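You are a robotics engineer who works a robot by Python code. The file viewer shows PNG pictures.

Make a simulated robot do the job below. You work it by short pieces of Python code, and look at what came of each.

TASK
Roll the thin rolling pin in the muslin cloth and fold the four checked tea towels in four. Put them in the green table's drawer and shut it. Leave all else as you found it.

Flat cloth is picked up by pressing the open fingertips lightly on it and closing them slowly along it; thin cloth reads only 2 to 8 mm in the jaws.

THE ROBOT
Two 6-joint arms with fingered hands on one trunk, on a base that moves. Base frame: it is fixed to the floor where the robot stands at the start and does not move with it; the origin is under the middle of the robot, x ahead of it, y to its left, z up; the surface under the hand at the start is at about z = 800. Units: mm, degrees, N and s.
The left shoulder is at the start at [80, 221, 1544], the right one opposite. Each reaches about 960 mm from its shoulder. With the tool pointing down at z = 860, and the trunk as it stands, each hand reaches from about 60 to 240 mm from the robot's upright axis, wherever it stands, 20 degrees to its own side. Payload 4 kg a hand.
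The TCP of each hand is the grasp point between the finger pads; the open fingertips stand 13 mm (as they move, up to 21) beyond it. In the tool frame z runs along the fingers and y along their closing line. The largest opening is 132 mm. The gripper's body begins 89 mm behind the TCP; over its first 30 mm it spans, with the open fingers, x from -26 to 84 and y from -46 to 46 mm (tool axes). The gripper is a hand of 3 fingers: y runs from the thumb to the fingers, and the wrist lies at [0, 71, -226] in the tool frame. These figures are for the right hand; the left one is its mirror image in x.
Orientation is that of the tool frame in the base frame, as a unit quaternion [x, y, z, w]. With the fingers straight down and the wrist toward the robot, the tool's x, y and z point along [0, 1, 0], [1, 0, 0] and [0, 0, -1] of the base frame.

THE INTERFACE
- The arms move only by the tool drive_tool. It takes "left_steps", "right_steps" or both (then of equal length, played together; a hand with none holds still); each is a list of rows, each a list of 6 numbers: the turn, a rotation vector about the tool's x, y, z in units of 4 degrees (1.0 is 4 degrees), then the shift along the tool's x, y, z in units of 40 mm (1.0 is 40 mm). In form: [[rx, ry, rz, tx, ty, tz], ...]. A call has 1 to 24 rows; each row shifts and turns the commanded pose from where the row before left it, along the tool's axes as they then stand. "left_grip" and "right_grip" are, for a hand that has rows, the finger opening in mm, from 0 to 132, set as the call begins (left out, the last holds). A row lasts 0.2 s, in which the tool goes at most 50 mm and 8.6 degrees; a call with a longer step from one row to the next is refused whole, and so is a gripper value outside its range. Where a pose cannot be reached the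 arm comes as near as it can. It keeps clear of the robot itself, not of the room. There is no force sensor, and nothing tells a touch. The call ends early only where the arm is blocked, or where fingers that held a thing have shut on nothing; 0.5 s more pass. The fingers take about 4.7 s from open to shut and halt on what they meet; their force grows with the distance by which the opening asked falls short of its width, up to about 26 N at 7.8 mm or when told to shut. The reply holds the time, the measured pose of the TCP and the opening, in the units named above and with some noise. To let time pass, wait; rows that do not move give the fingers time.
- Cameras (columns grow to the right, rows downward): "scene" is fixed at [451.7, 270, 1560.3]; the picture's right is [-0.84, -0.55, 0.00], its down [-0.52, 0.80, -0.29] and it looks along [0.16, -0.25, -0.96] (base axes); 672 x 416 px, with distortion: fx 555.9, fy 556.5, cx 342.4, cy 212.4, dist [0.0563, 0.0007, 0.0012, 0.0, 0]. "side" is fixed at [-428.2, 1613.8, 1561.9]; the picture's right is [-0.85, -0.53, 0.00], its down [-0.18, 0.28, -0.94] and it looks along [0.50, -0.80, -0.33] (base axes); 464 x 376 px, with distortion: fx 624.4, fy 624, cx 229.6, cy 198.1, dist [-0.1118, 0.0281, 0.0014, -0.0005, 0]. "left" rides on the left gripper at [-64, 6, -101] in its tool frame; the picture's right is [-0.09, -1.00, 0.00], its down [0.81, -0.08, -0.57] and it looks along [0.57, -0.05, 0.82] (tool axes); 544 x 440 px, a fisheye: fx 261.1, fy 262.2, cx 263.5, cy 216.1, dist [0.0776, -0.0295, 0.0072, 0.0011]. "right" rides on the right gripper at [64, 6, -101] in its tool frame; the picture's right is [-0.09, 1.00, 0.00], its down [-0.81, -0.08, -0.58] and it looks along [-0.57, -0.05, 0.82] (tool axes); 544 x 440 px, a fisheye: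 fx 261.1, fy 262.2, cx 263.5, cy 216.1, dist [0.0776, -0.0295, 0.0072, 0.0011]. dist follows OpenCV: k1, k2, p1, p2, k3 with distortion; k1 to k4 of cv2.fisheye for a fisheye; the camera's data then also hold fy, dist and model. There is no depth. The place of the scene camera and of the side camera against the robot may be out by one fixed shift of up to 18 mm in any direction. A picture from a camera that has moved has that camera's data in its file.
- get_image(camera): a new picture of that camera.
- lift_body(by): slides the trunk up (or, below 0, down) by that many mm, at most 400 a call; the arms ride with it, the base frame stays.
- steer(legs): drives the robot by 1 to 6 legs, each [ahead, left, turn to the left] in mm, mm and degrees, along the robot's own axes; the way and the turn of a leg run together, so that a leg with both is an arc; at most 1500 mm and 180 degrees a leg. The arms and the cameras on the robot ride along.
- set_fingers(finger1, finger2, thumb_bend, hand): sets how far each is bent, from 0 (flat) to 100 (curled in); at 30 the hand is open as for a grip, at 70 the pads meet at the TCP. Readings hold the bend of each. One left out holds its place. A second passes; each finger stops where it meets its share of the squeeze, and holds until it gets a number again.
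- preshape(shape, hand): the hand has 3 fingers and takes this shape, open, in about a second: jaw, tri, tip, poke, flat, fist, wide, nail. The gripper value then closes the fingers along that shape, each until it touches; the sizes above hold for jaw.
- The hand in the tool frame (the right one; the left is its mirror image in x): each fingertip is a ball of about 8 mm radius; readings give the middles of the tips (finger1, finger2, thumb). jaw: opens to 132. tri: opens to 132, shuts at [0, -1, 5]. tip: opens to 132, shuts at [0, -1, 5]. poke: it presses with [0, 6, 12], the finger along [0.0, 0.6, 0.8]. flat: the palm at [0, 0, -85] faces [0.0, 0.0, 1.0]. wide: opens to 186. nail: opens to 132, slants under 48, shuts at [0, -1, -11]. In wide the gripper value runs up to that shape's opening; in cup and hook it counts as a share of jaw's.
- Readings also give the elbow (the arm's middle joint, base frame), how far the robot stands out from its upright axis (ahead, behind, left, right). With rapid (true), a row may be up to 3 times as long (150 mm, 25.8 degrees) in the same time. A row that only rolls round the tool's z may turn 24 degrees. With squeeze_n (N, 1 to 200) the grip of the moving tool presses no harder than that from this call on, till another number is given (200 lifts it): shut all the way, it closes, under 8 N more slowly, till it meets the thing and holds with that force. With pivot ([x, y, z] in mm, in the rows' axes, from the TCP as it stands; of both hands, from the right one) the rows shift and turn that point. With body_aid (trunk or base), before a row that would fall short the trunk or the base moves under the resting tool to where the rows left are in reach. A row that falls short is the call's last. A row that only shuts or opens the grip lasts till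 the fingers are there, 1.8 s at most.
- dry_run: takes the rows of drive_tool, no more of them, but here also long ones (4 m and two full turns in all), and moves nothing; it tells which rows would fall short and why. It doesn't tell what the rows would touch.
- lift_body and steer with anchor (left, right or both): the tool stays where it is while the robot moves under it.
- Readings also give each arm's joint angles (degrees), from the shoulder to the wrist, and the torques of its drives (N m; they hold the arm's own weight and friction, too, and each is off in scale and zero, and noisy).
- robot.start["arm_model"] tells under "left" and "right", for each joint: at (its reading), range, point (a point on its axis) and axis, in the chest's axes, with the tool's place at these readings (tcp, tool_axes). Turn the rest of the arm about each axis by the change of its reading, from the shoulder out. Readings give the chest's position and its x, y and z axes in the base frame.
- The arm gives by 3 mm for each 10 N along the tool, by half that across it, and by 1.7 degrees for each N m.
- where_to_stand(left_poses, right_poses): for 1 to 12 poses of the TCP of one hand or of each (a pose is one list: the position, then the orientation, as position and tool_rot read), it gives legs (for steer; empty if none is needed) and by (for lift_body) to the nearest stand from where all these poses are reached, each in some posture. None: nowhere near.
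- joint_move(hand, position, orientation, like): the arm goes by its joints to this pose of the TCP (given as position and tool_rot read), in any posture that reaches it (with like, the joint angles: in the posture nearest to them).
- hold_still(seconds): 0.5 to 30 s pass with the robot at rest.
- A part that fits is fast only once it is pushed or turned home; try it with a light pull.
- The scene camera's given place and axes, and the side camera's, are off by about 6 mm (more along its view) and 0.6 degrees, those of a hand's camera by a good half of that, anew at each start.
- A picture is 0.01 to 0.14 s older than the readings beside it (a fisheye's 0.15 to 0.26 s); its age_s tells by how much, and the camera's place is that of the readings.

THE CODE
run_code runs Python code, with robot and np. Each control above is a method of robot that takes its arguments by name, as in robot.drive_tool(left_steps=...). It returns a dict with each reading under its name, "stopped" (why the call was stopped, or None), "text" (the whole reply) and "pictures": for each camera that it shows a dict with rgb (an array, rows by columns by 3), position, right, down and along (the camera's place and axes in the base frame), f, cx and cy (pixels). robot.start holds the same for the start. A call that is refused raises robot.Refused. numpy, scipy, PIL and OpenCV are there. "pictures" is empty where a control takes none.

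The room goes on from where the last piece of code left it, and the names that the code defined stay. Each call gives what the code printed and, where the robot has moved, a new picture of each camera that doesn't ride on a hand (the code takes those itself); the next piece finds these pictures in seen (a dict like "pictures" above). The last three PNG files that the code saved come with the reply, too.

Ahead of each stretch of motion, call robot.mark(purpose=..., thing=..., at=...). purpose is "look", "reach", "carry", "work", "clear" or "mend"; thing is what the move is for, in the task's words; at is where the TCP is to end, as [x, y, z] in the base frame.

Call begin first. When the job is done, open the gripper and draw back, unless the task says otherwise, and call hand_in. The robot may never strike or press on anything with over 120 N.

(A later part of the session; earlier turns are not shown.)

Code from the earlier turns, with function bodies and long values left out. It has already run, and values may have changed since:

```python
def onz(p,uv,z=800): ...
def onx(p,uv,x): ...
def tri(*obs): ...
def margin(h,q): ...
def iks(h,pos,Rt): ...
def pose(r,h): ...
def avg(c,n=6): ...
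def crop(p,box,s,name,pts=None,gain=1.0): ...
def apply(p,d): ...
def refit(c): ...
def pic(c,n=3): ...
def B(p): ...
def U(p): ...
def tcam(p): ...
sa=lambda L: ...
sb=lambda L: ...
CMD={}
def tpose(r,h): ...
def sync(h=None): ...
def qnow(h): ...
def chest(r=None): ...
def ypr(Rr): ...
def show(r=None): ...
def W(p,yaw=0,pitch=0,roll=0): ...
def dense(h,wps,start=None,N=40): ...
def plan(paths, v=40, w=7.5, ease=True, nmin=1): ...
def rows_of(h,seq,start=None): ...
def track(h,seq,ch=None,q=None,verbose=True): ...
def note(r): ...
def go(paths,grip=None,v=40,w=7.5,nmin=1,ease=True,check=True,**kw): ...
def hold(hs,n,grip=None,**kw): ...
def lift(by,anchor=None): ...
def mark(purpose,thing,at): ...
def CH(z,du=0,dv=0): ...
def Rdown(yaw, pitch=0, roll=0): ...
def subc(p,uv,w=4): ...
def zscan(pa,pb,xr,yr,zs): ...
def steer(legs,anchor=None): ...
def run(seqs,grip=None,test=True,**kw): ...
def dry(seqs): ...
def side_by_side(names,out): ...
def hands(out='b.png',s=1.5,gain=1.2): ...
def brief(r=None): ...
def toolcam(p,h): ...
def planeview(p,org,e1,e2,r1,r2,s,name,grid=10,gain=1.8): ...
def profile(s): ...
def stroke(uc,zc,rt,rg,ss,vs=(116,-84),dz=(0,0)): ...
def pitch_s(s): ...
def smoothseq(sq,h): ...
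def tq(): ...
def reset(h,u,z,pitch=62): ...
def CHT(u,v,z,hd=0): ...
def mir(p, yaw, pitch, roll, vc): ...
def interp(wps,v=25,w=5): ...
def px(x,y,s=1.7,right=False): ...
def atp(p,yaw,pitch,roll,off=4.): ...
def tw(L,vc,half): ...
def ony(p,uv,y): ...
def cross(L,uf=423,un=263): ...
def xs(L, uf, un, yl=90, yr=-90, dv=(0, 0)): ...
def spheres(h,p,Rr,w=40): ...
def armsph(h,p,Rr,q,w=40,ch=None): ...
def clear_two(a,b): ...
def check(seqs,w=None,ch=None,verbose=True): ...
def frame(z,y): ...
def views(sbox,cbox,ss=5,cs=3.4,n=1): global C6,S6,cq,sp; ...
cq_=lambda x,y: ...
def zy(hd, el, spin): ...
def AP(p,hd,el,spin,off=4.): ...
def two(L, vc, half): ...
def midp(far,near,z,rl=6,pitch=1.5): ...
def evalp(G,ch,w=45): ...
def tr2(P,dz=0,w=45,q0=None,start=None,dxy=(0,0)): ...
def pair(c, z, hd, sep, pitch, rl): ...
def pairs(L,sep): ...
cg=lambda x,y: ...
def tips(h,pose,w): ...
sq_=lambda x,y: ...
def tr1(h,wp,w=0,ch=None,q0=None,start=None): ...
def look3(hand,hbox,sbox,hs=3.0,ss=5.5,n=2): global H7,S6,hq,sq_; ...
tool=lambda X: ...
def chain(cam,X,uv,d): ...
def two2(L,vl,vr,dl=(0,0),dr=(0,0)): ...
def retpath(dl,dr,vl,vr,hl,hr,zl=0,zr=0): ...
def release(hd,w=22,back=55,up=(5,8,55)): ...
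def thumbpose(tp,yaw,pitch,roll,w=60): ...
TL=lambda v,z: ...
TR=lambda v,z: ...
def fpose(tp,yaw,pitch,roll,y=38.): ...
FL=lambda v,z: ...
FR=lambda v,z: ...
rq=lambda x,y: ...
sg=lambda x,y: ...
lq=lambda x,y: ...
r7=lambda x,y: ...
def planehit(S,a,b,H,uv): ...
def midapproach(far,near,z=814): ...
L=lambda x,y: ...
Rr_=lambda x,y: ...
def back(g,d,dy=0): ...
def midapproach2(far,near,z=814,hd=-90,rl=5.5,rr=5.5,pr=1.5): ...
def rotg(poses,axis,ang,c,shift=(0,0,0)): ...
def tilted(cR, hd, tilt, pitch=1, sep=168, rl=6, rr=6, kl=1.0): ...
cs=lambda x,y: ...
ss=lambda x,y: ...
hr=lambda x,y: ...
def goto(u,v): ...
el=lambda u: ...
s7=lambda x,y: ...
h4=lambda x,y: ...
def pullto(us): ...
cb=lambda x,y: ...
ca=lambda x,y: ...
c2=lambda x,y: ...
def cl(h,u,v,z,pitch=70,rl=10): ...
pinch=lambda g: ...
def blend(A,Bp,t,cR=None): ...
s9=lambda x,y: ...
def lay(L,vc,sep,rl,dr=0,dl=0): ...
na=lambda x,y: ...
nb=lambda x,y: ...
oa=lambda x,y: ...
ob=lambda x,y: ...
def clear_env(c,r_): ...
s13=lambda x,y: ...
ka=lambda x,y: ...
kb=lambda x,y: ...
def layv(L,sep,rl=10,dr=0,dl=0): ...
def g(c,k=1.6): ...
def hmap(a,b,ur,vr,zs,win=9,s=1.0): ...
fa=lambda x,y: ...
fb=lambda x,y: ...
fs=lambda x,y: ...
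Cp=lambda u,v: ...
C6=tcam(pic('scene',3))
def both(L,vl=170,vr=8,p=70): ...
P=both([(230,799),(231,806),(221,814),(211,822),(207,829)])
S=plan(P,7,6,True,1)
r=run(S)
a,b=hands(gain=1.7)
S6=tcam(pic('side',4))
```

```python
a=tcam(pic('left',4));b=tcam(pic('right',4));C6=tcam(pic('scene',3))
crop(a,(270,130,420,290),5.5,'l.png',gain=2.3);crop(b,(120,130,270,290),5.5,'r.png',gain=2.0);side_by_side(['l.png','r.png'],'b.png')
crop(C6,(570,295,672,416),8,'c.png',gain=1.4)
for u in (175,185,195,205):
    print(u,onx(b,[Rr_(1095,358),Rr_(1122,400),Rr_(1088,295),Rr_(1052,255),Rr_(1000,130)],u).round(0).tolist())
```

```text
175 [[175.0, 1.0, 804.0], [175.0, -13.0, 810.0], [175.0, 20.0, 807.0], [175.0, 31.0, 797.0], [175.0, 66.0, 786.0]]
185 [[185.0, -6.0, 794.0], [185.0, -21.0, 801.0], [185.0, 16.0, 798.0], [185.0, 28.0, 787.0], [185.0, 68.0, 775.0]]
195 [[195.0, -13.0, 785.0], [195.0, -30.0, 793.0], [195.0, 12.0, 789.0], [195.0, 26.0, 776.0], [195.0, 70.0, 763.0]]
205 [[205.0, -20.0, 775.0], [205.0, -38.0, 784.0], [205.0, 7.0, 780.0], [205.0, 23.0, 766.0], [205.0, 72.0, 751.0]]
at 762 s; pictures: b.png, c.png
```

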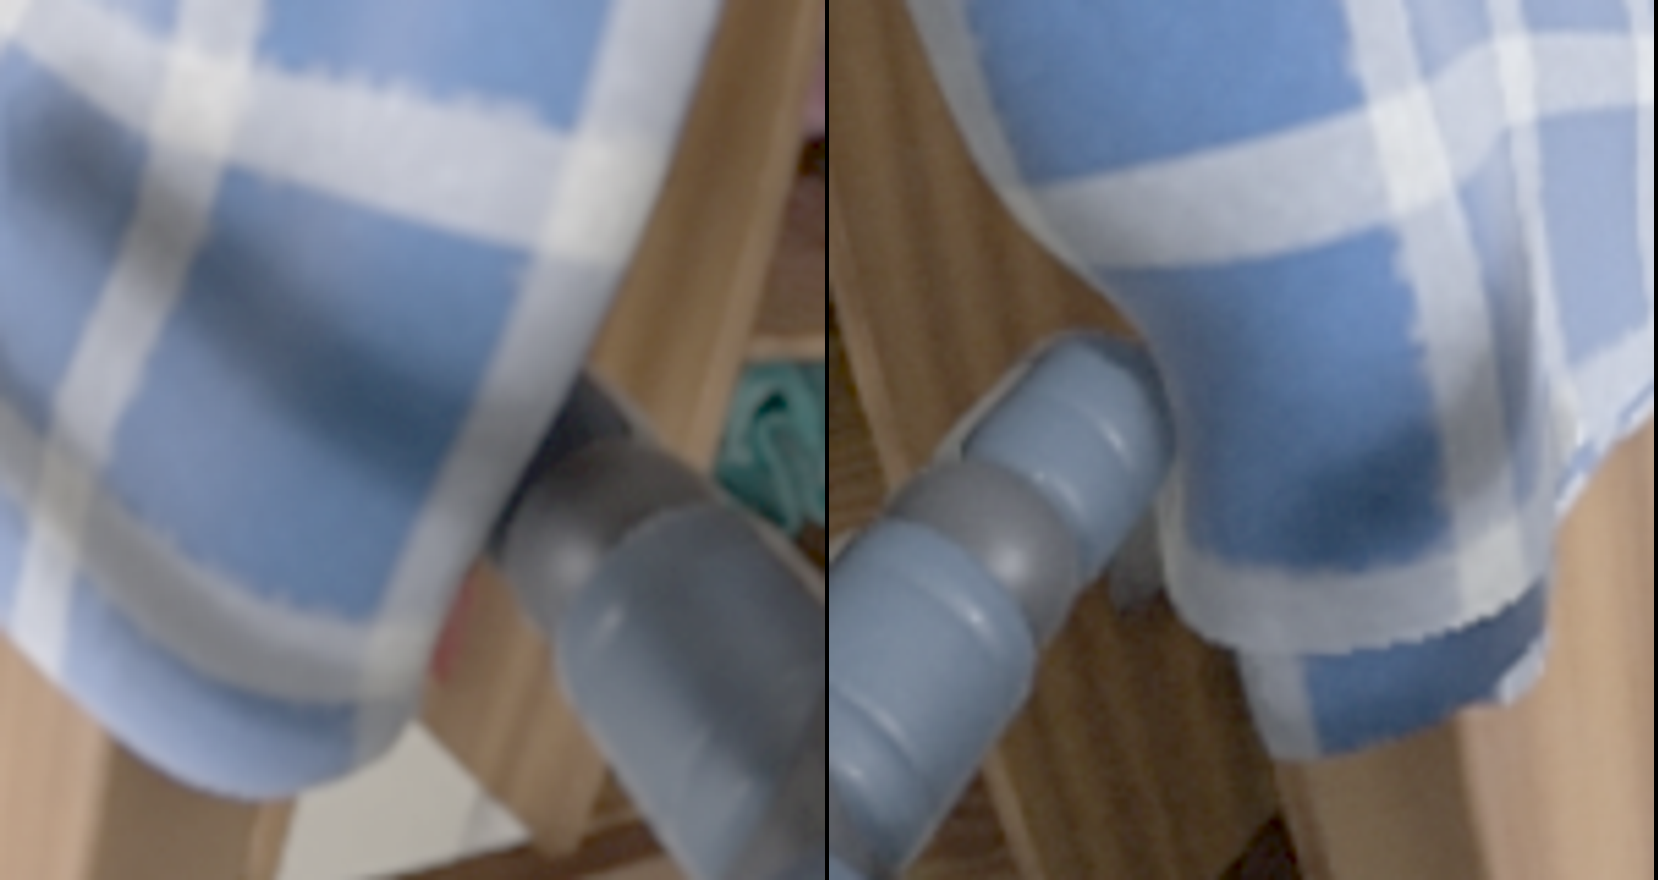

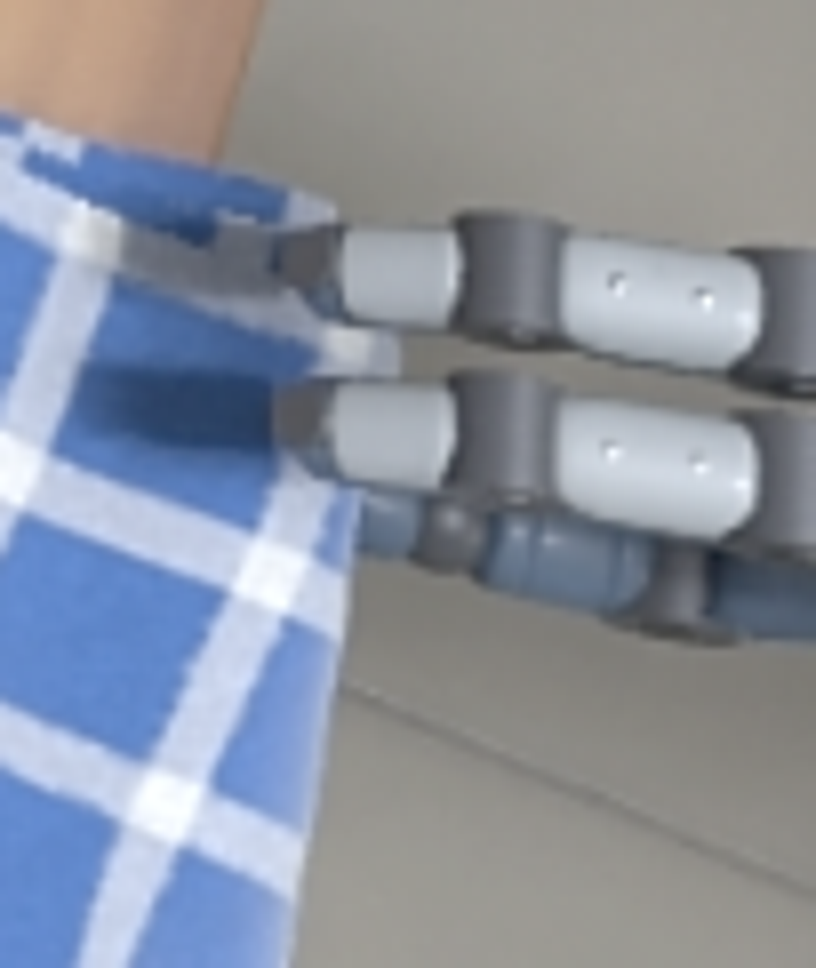

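```python
S=plan({'left':[cl('left',214.5,170,820,70)]},3,6,False,7)
r=run(S,{'left':44})
p,Rr=tpose(r,'left');print((np.array(r['left_fingertips'])@Rr.T+p).round(0).tolist(),r['left_width'])
r=hold(['left'],1,{'left':0})
p,Rr=tpose(r,'left');print((np.array(r['left_fingertips'])@Rr.T+p).round(0).tolist(),r['left_width'],r['left_fingertips'])
a,b=hands(gain=1.7)
S6=tcam(pic('side',4));crop(S6,(275,235,345,305),14,'s.png',gain=1.7)
```

```text
[[224.0, 157.0, 850.0], [227.0, 182.0, 847.0], [203.0, 170.0, 791.0]] 44.0
[[216.0, 157.0, 826.0], [221.0, 181.0, 826.0], [213.0, 170.0, 815.0]] 0.0 [[-11.9, 5.1, 6.2], [11.6, 7.2, 6.1], [0.4, -6.3, 4.4]]
at 767 s; pictures: scene, side, b.png, s.png
```

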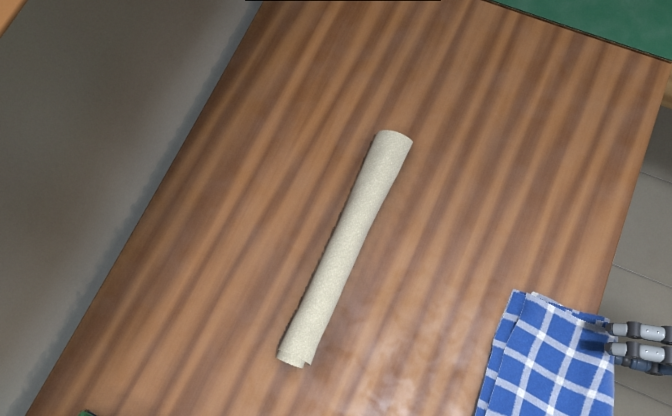

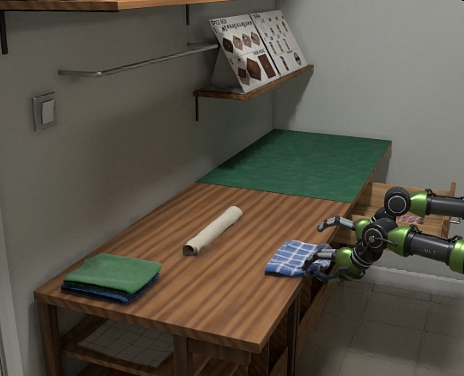

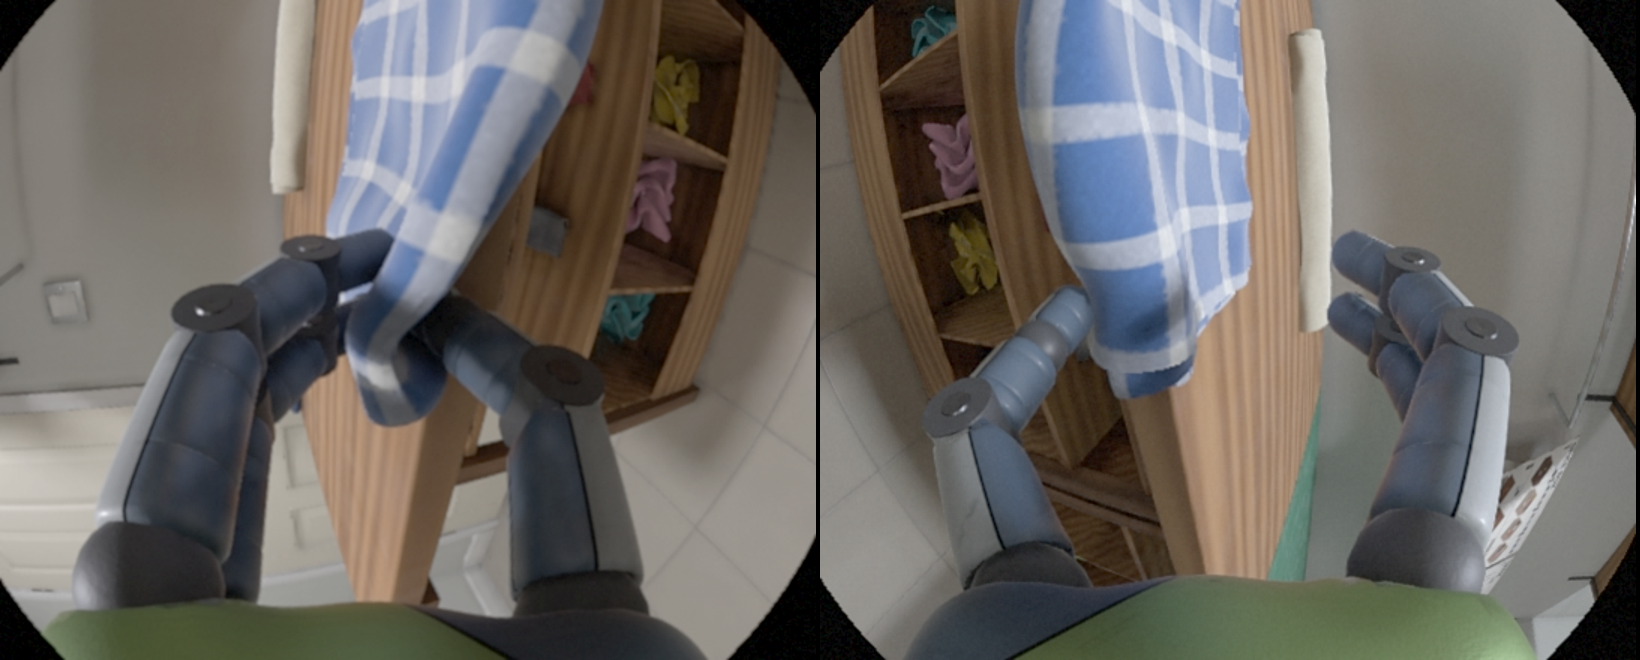

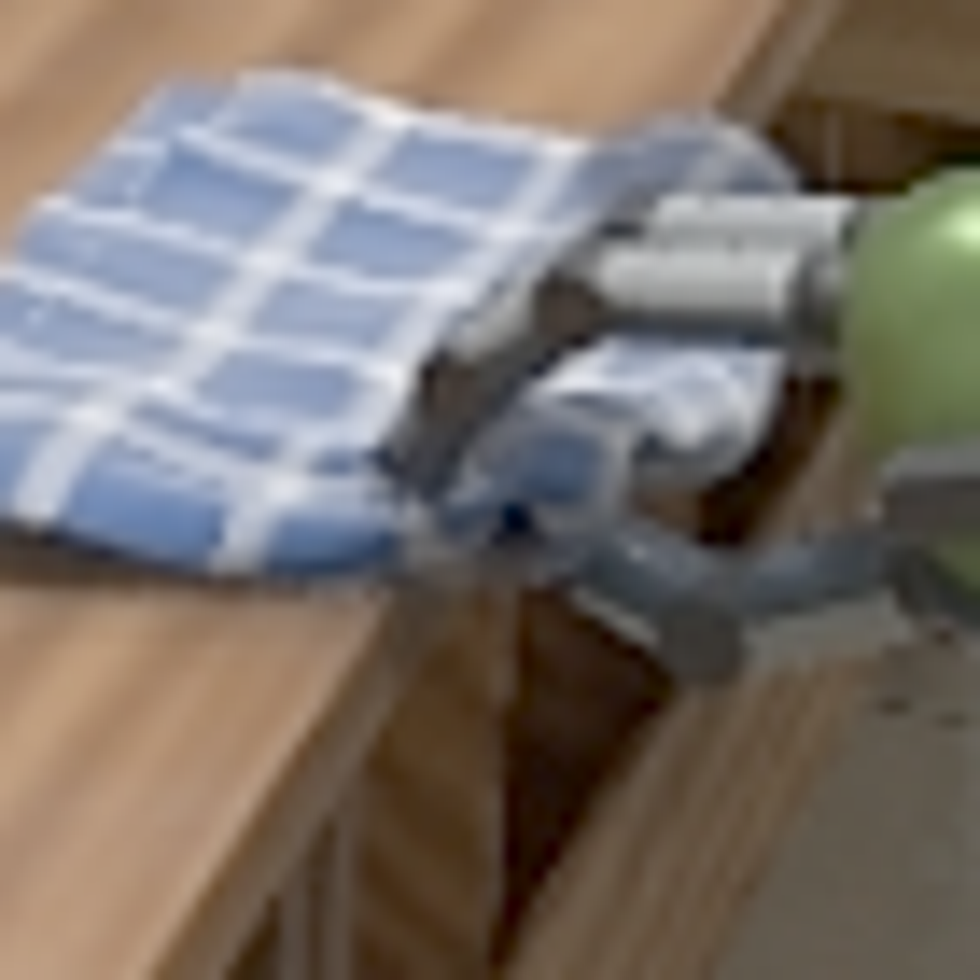

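```python
P={'right':[cl('right',190,9,828,70),cl('right',178,14,820,70,12),cl('right',172,22,800,70,14)]}
S=plan(P,9,6,True,1)
o=check(S,{'right':80})
r=run(S)
p,Rr=tpose(r,'right');print((np.array(r['right_fingertips'])@Rr.T+p).round(0).tolist())
a,b=hands(gain=1.7)
C6=tcam(pic('scene',3));S6=tcam(pic('side',4))
crop(C6,(570,295,672,416),7,'l.png',gain=1.4);crop(S6,(275,235,345,305),12,'r.png',gain=1.7);side_by_side(['l.png','r.png'],'c.png')
```

```text
{'right': {'err': 0.1, 'marg': 54, 'step': 1, 'env': 28, 'qend': [-7, 3, 84, 9, -57, -8]}, 'two': 31}
[[186.0, 33.0, 845.0], [192.0, 11.0, 845.0], [154.0, 22.0, 754.0]]
at 769 s; pictures: scene, side, b.png, c.png
```

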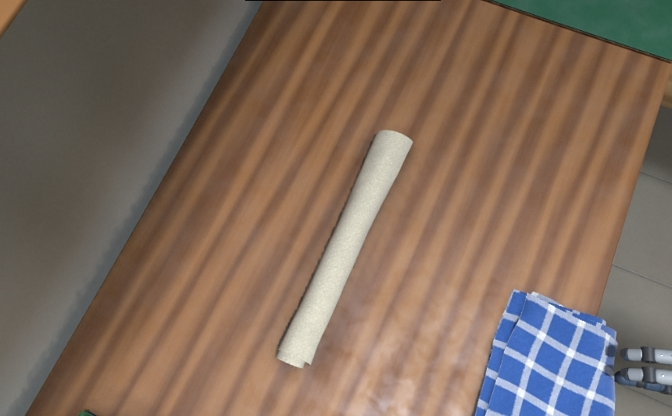

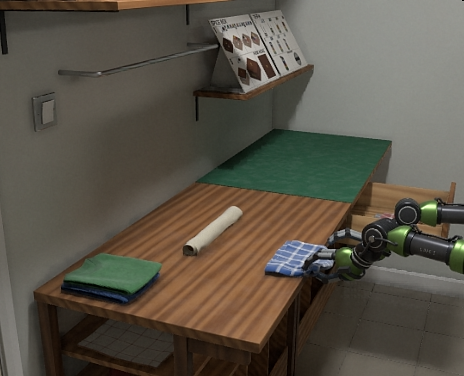

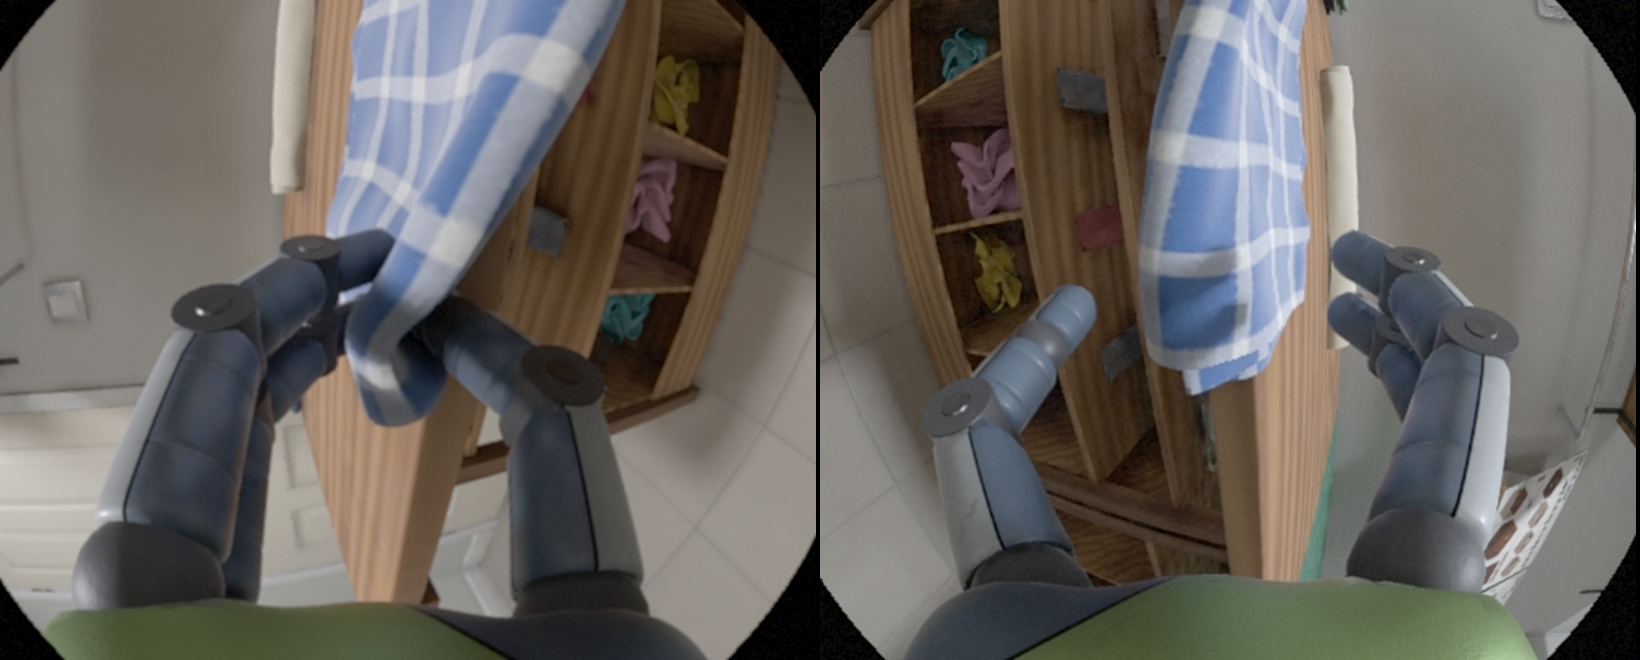

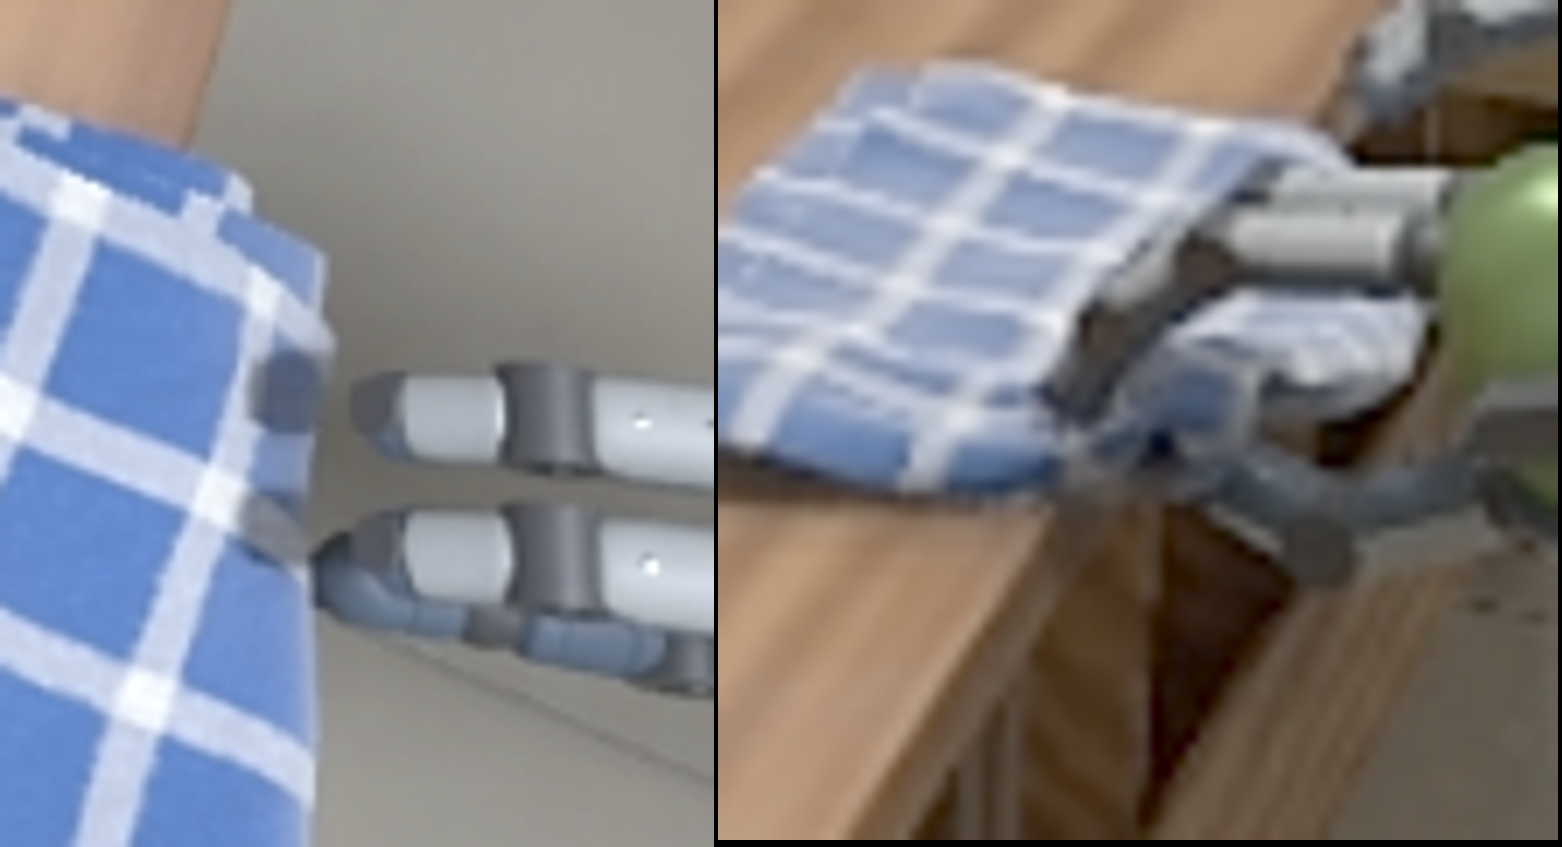

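```python
a=tcam(pic('left',4));b=tcam(pic('right',4))
Cc=dict(C6);Cc['position']=np.array(C6['position'])+np.array([-3.5,5,0])
crop(b,(190,0,330,280),4,'r.png',gain=1.8);crop(a,(220,0,440,290),3.86,'l.png',gain=1.8);side_by_side(['l.png','r.png'],'b.png')
print('upper corner',tri((b,Rr_(1158,360)),(Cc,(617,343.5))))
print('lower corner',tri((b,Rr_(1189,393)),(Cc,(616,331.5))))
print('stripe 1',tri((b,Rr_(1143,262)),(Cc,(613.3,375))))
print('stripe 2',tri((b,Rr_(1152,150)),(Cc,(614.3,406))))
print('stripe 3',tri((b,Rr_(1195,15)),(a,L(555,65))))
```

```text
upper corner (array([175. ,  -9.2, 774.2]), [4.6, 4.6])
lower corner (array([182.3, -24.4, 781.1]), [2.3, 2.3])
stripe 1 (array([169.2,  31.2, 777.7]), [2.8, 2.8])
stripe 2 (array([162.9,  67.2, 789.2]), [0.4, 0.4])
stripe 3 (array([171.2, 104.2, 805.6]), [3.2, 3.2])
at 769 s; pictures: b.png
```

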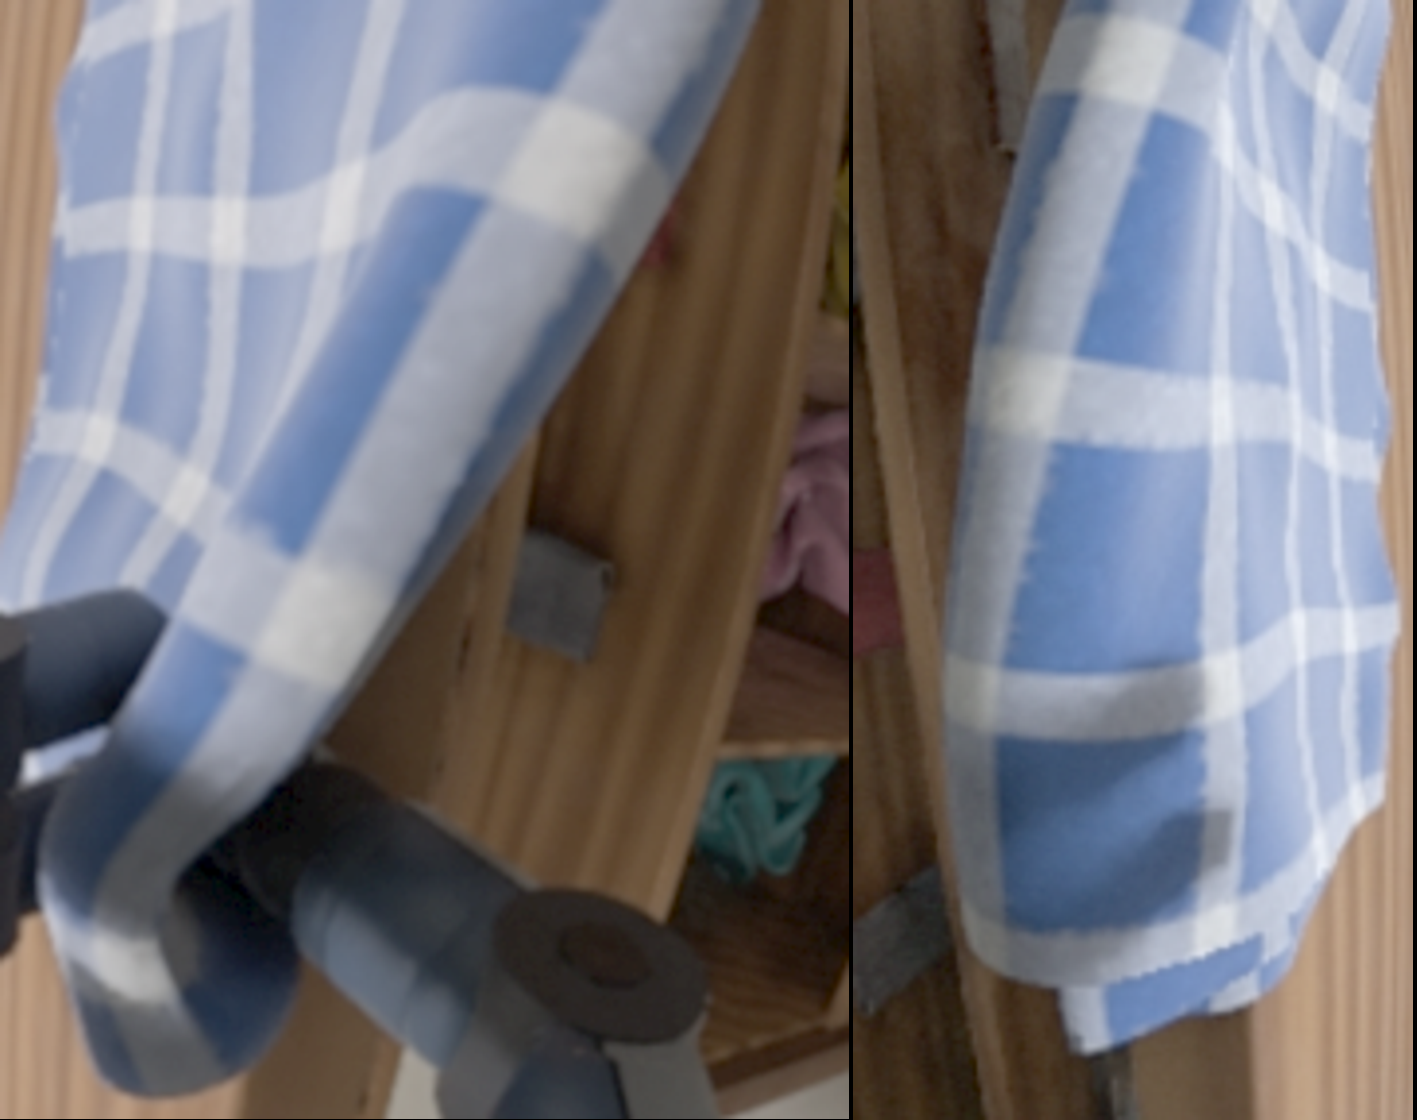

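```python
P={'right':[cl('right',196,13,798,70,11),cl('right',221,9,800,70)]}
S=plan(P,14,6,True,1);check(S,{'right':80})
r=run(S)
S=plan({'right':[cl('right',214.5,9,820,70)]},3,6,False,7)
r=run(S,{'right':44})
p,Rr=tpose(r,'right');print((np.array(r['right_fingertips'])@Rr.T+p).round(0).tolist(),r['right_width'])
a,b=hands(gain=1.7)
```

```text
{'right': {'err': 0.3, 'marg': 58, 'step': 2, 'env': 9, 'qend': [-6, 10, 76, 5, -55, -4]}, 'two': 31}
[[224.0, 21.0, 848.0], [228.0, -3.0, 847.0], [204.0, 9.0, 791.0]] 44.4
at 772 s; pictures: scene, side, b.png
```

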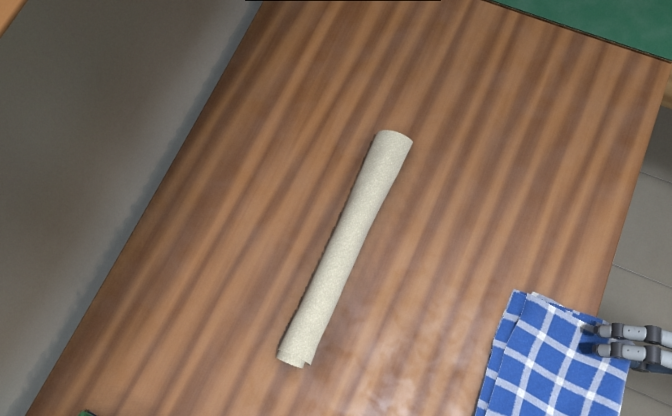

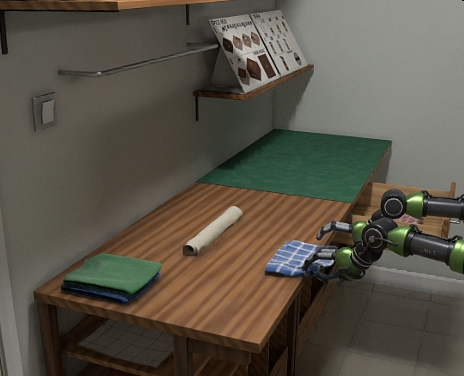

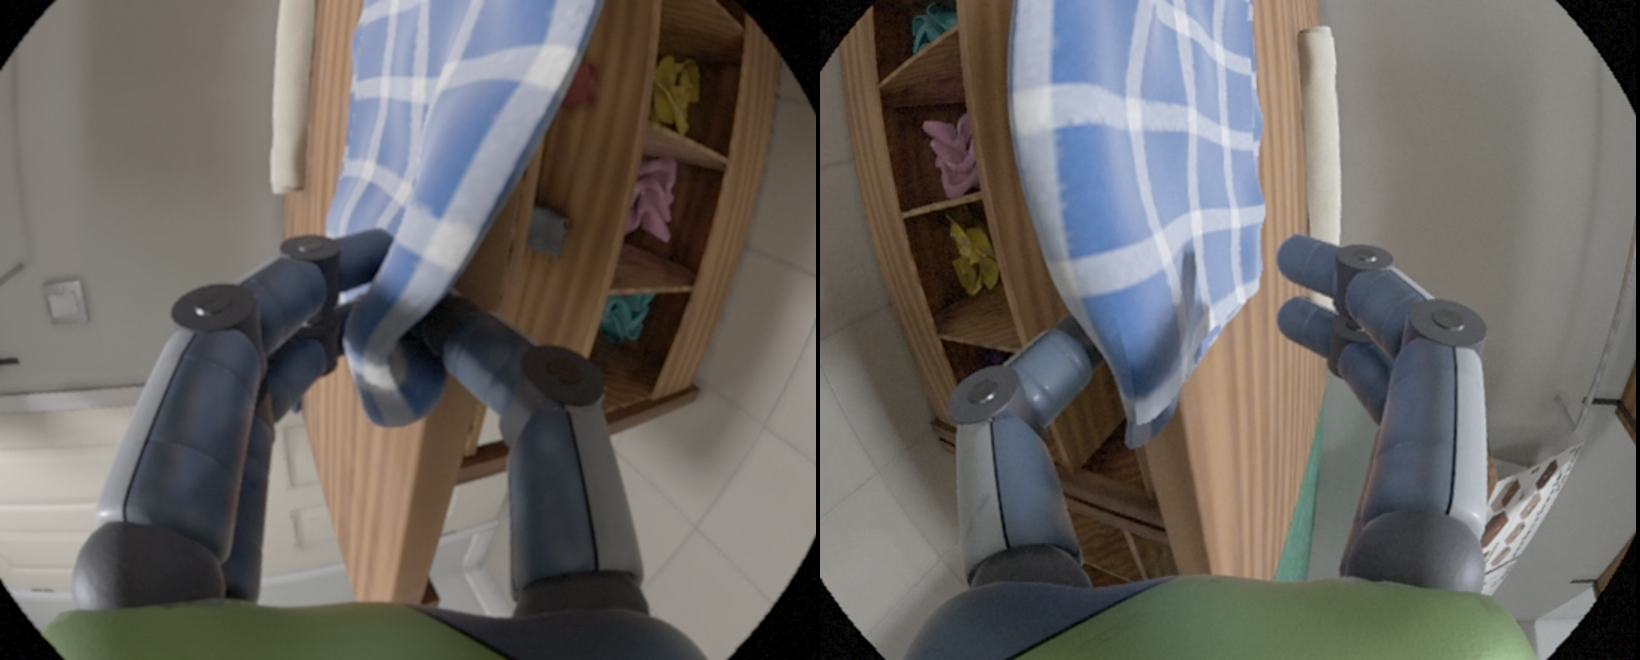

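```python
r=hold(['right'],1,{'right':0})
print(r['right_width'],r['right_fingertips'])
mark('carry','blue tea towel',(225,90,950))
P=pairs([(216,89.5,850,0,70,10),(222,89.5,900,0,70,10),(225,89.5,950,0,70,10)],161)
S=plan(P,26,6,True,3);check(S)
r=run(S);r=hold(['left','right'],1)
print(r['left_width'],r['right_width'])
a,b=hands(gain=1.7)
views((240,170,380,300),(480,260,672,416),6,4,2)
```

```text
0.0 [[11.7, 6.3, 6.9], [-11.8, 7.1, 6.4], [-0.1, -10.2, 5.8]]
{'left': {'err': 0.2, 'marg': 36, 'step': 4, 'env': 9, 'qend': [-19, 15, 94, -2, -79, 10]}, 'right': {'err': 0.1, 'marg': 35, 'step': 4, 'env': 9, 'qend': [-6, 11, 99, 4, -80, -2]}, 'two': 28}
0.0 0.0
at 778 s; pictures: scene, side, b.png, c.png
```

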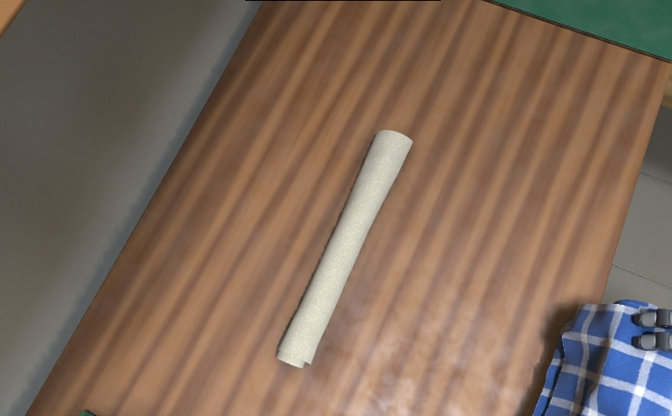

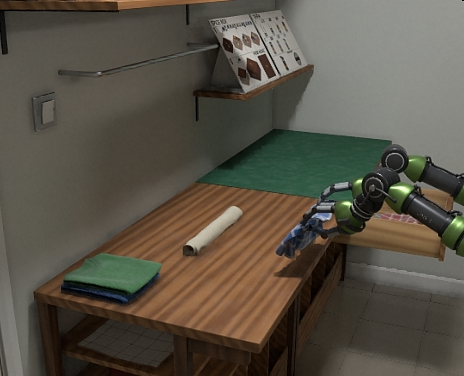

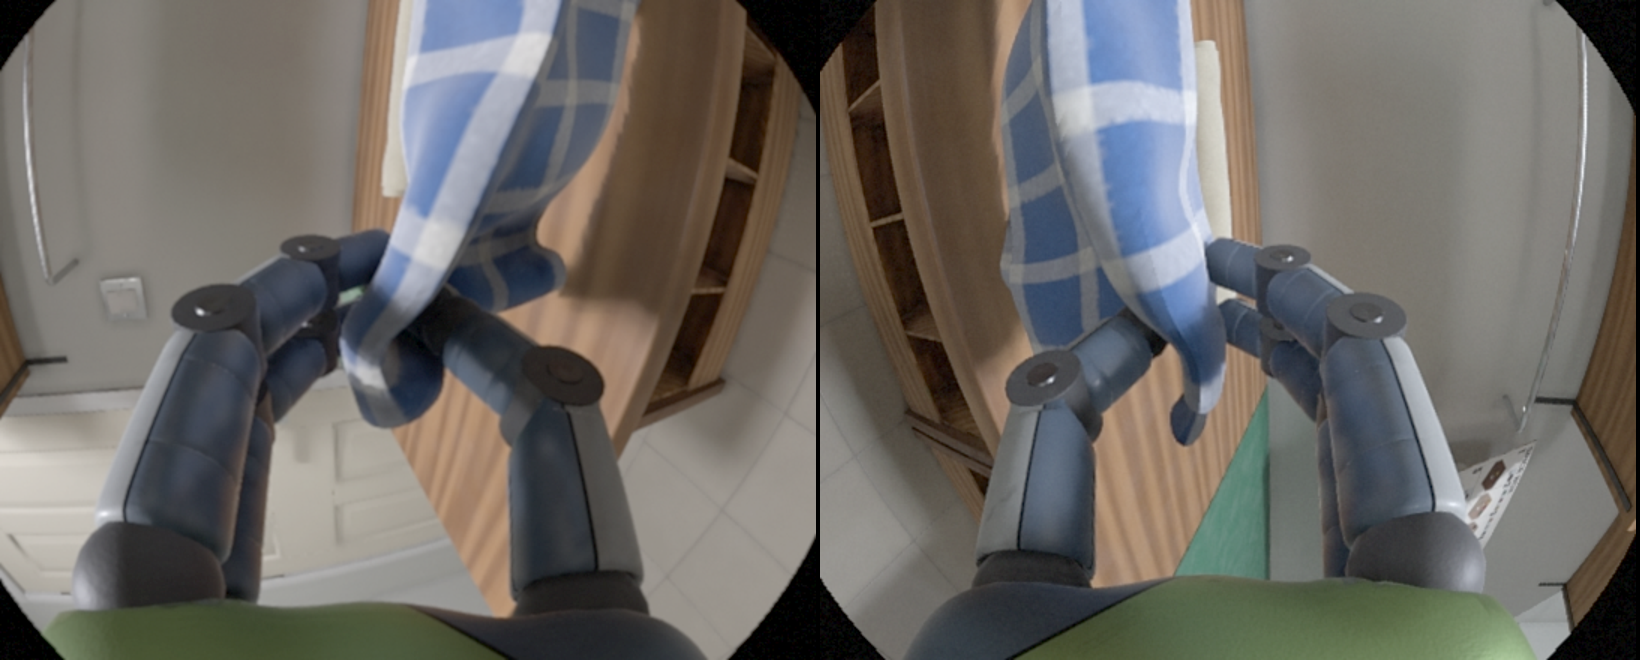

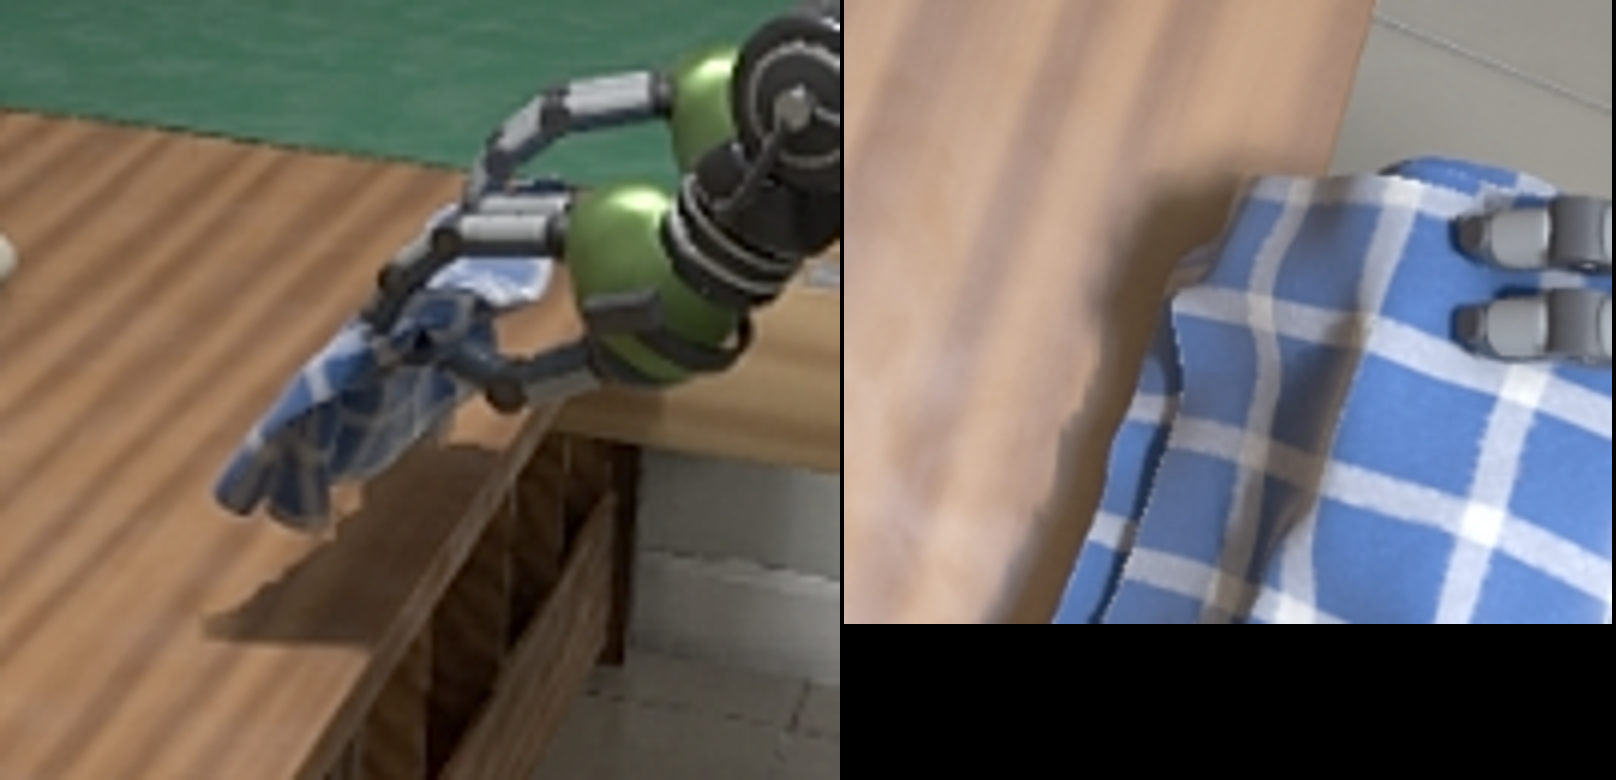

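```python
Cc=dict(C6);Cc['position']=np.array(C6['position'])+np.array([-3.5,5,0])
print('low loop',tri((a,L(563,272)),(S6,sp(310,527))))
print('far loop',ony(S6,[sp(230,510)],200).round(0))
for z in (830,845,860): print(z,onz(b,[Rr_(1003,265),Rr_(1003,110),Rr_(1032,345)],z).round(0).tolist(),onz(Cc,[cq(1110,450),cq(1175,280),cq(1060,615)],z).round(0).tolist())
c0=chest()[0]
mark('carry','blue tea towel',(140,-715,850))
r=goto(-480,c0[1]-805)
print(chest()[0],{h:CMD[h][0].round(0) for h in CMD})
```

```text
low loop (array([259.4, 173.4, 843.8]), [0.8, 0.8])
far loop [[290. 200. 859.]]
830 [[242.0, 14.0, 830.0], [262.0, 90.0, 830.0], [246.0, -33.0, 830.0]] [[265.0, 69.0, 830.0], [262.0, 12.0, 830.0], [265.0, 120.0, 830.0]]
845 [[231.0, 18.0, 845.0], [249.0, 86.0, 845.0], [234.0, -25.0, 845.0]] [[270.0, 71.0, 845.0], [267.0, 15.0, 845.0], [270.0, 122.0, 845.0]]
860 [[219.0, 21.0, 860.0], [236.0, 83.0, 860.0], [223.0, -17.0, 860.0]] [[275.0, 74.0, 860.0], [271.0, 19.0, 860.0], [275.0, 123.0, 860.0]]
[-482.5 -663.7 1370.7] {'left': array([ 218., -638.,  951.]), 'right': array([ 217., -801.,  951.])}
at 783 s; pictures: scene, side
```

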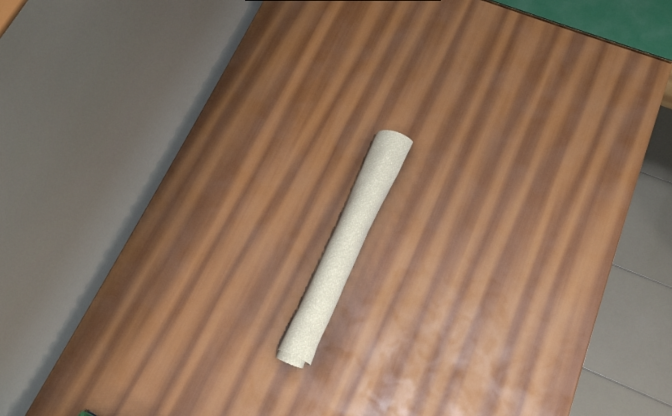

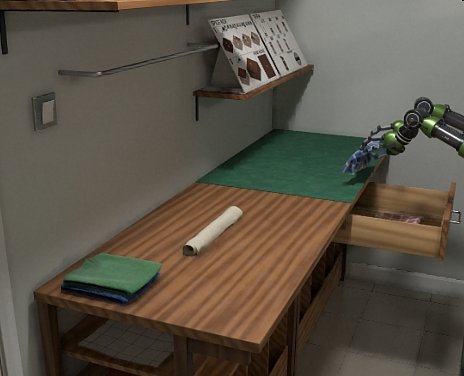

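```python
P=layv([(140,-718,942,72),(120,-718,885,75),(126,-718,832,77),(150,-718,792,77),(150,-718,773,75),(134,-718,758,69)],161)
S=plan(P,24,6,True,1)
o=check(S)
assert min(o['left']['env'],o['right']['env'])>8
r=run(S)
print(r['left_width'],r['right_width'])
a,b=hands(gain=1.9)
S6=tcam(pic('side',4));crop(S6,(330,140,464,270),8,'s.png',gain=1.5)
```

```text
{'left': {'err': 0.2, 'marg': 36, 'step': 6, 'env': 45, 'qend': [-23, 3, 78, -5, -52, 17]}, 'right': {'err': 0.2, 'marg': 34, 'step': 6, 'env': 45, 'qend': [-8, -2, 83, 5, -52, -3]}, 'two': 28}
0.0 0.0
at 788 s; pictures: scene, side, b.png, s.png
```

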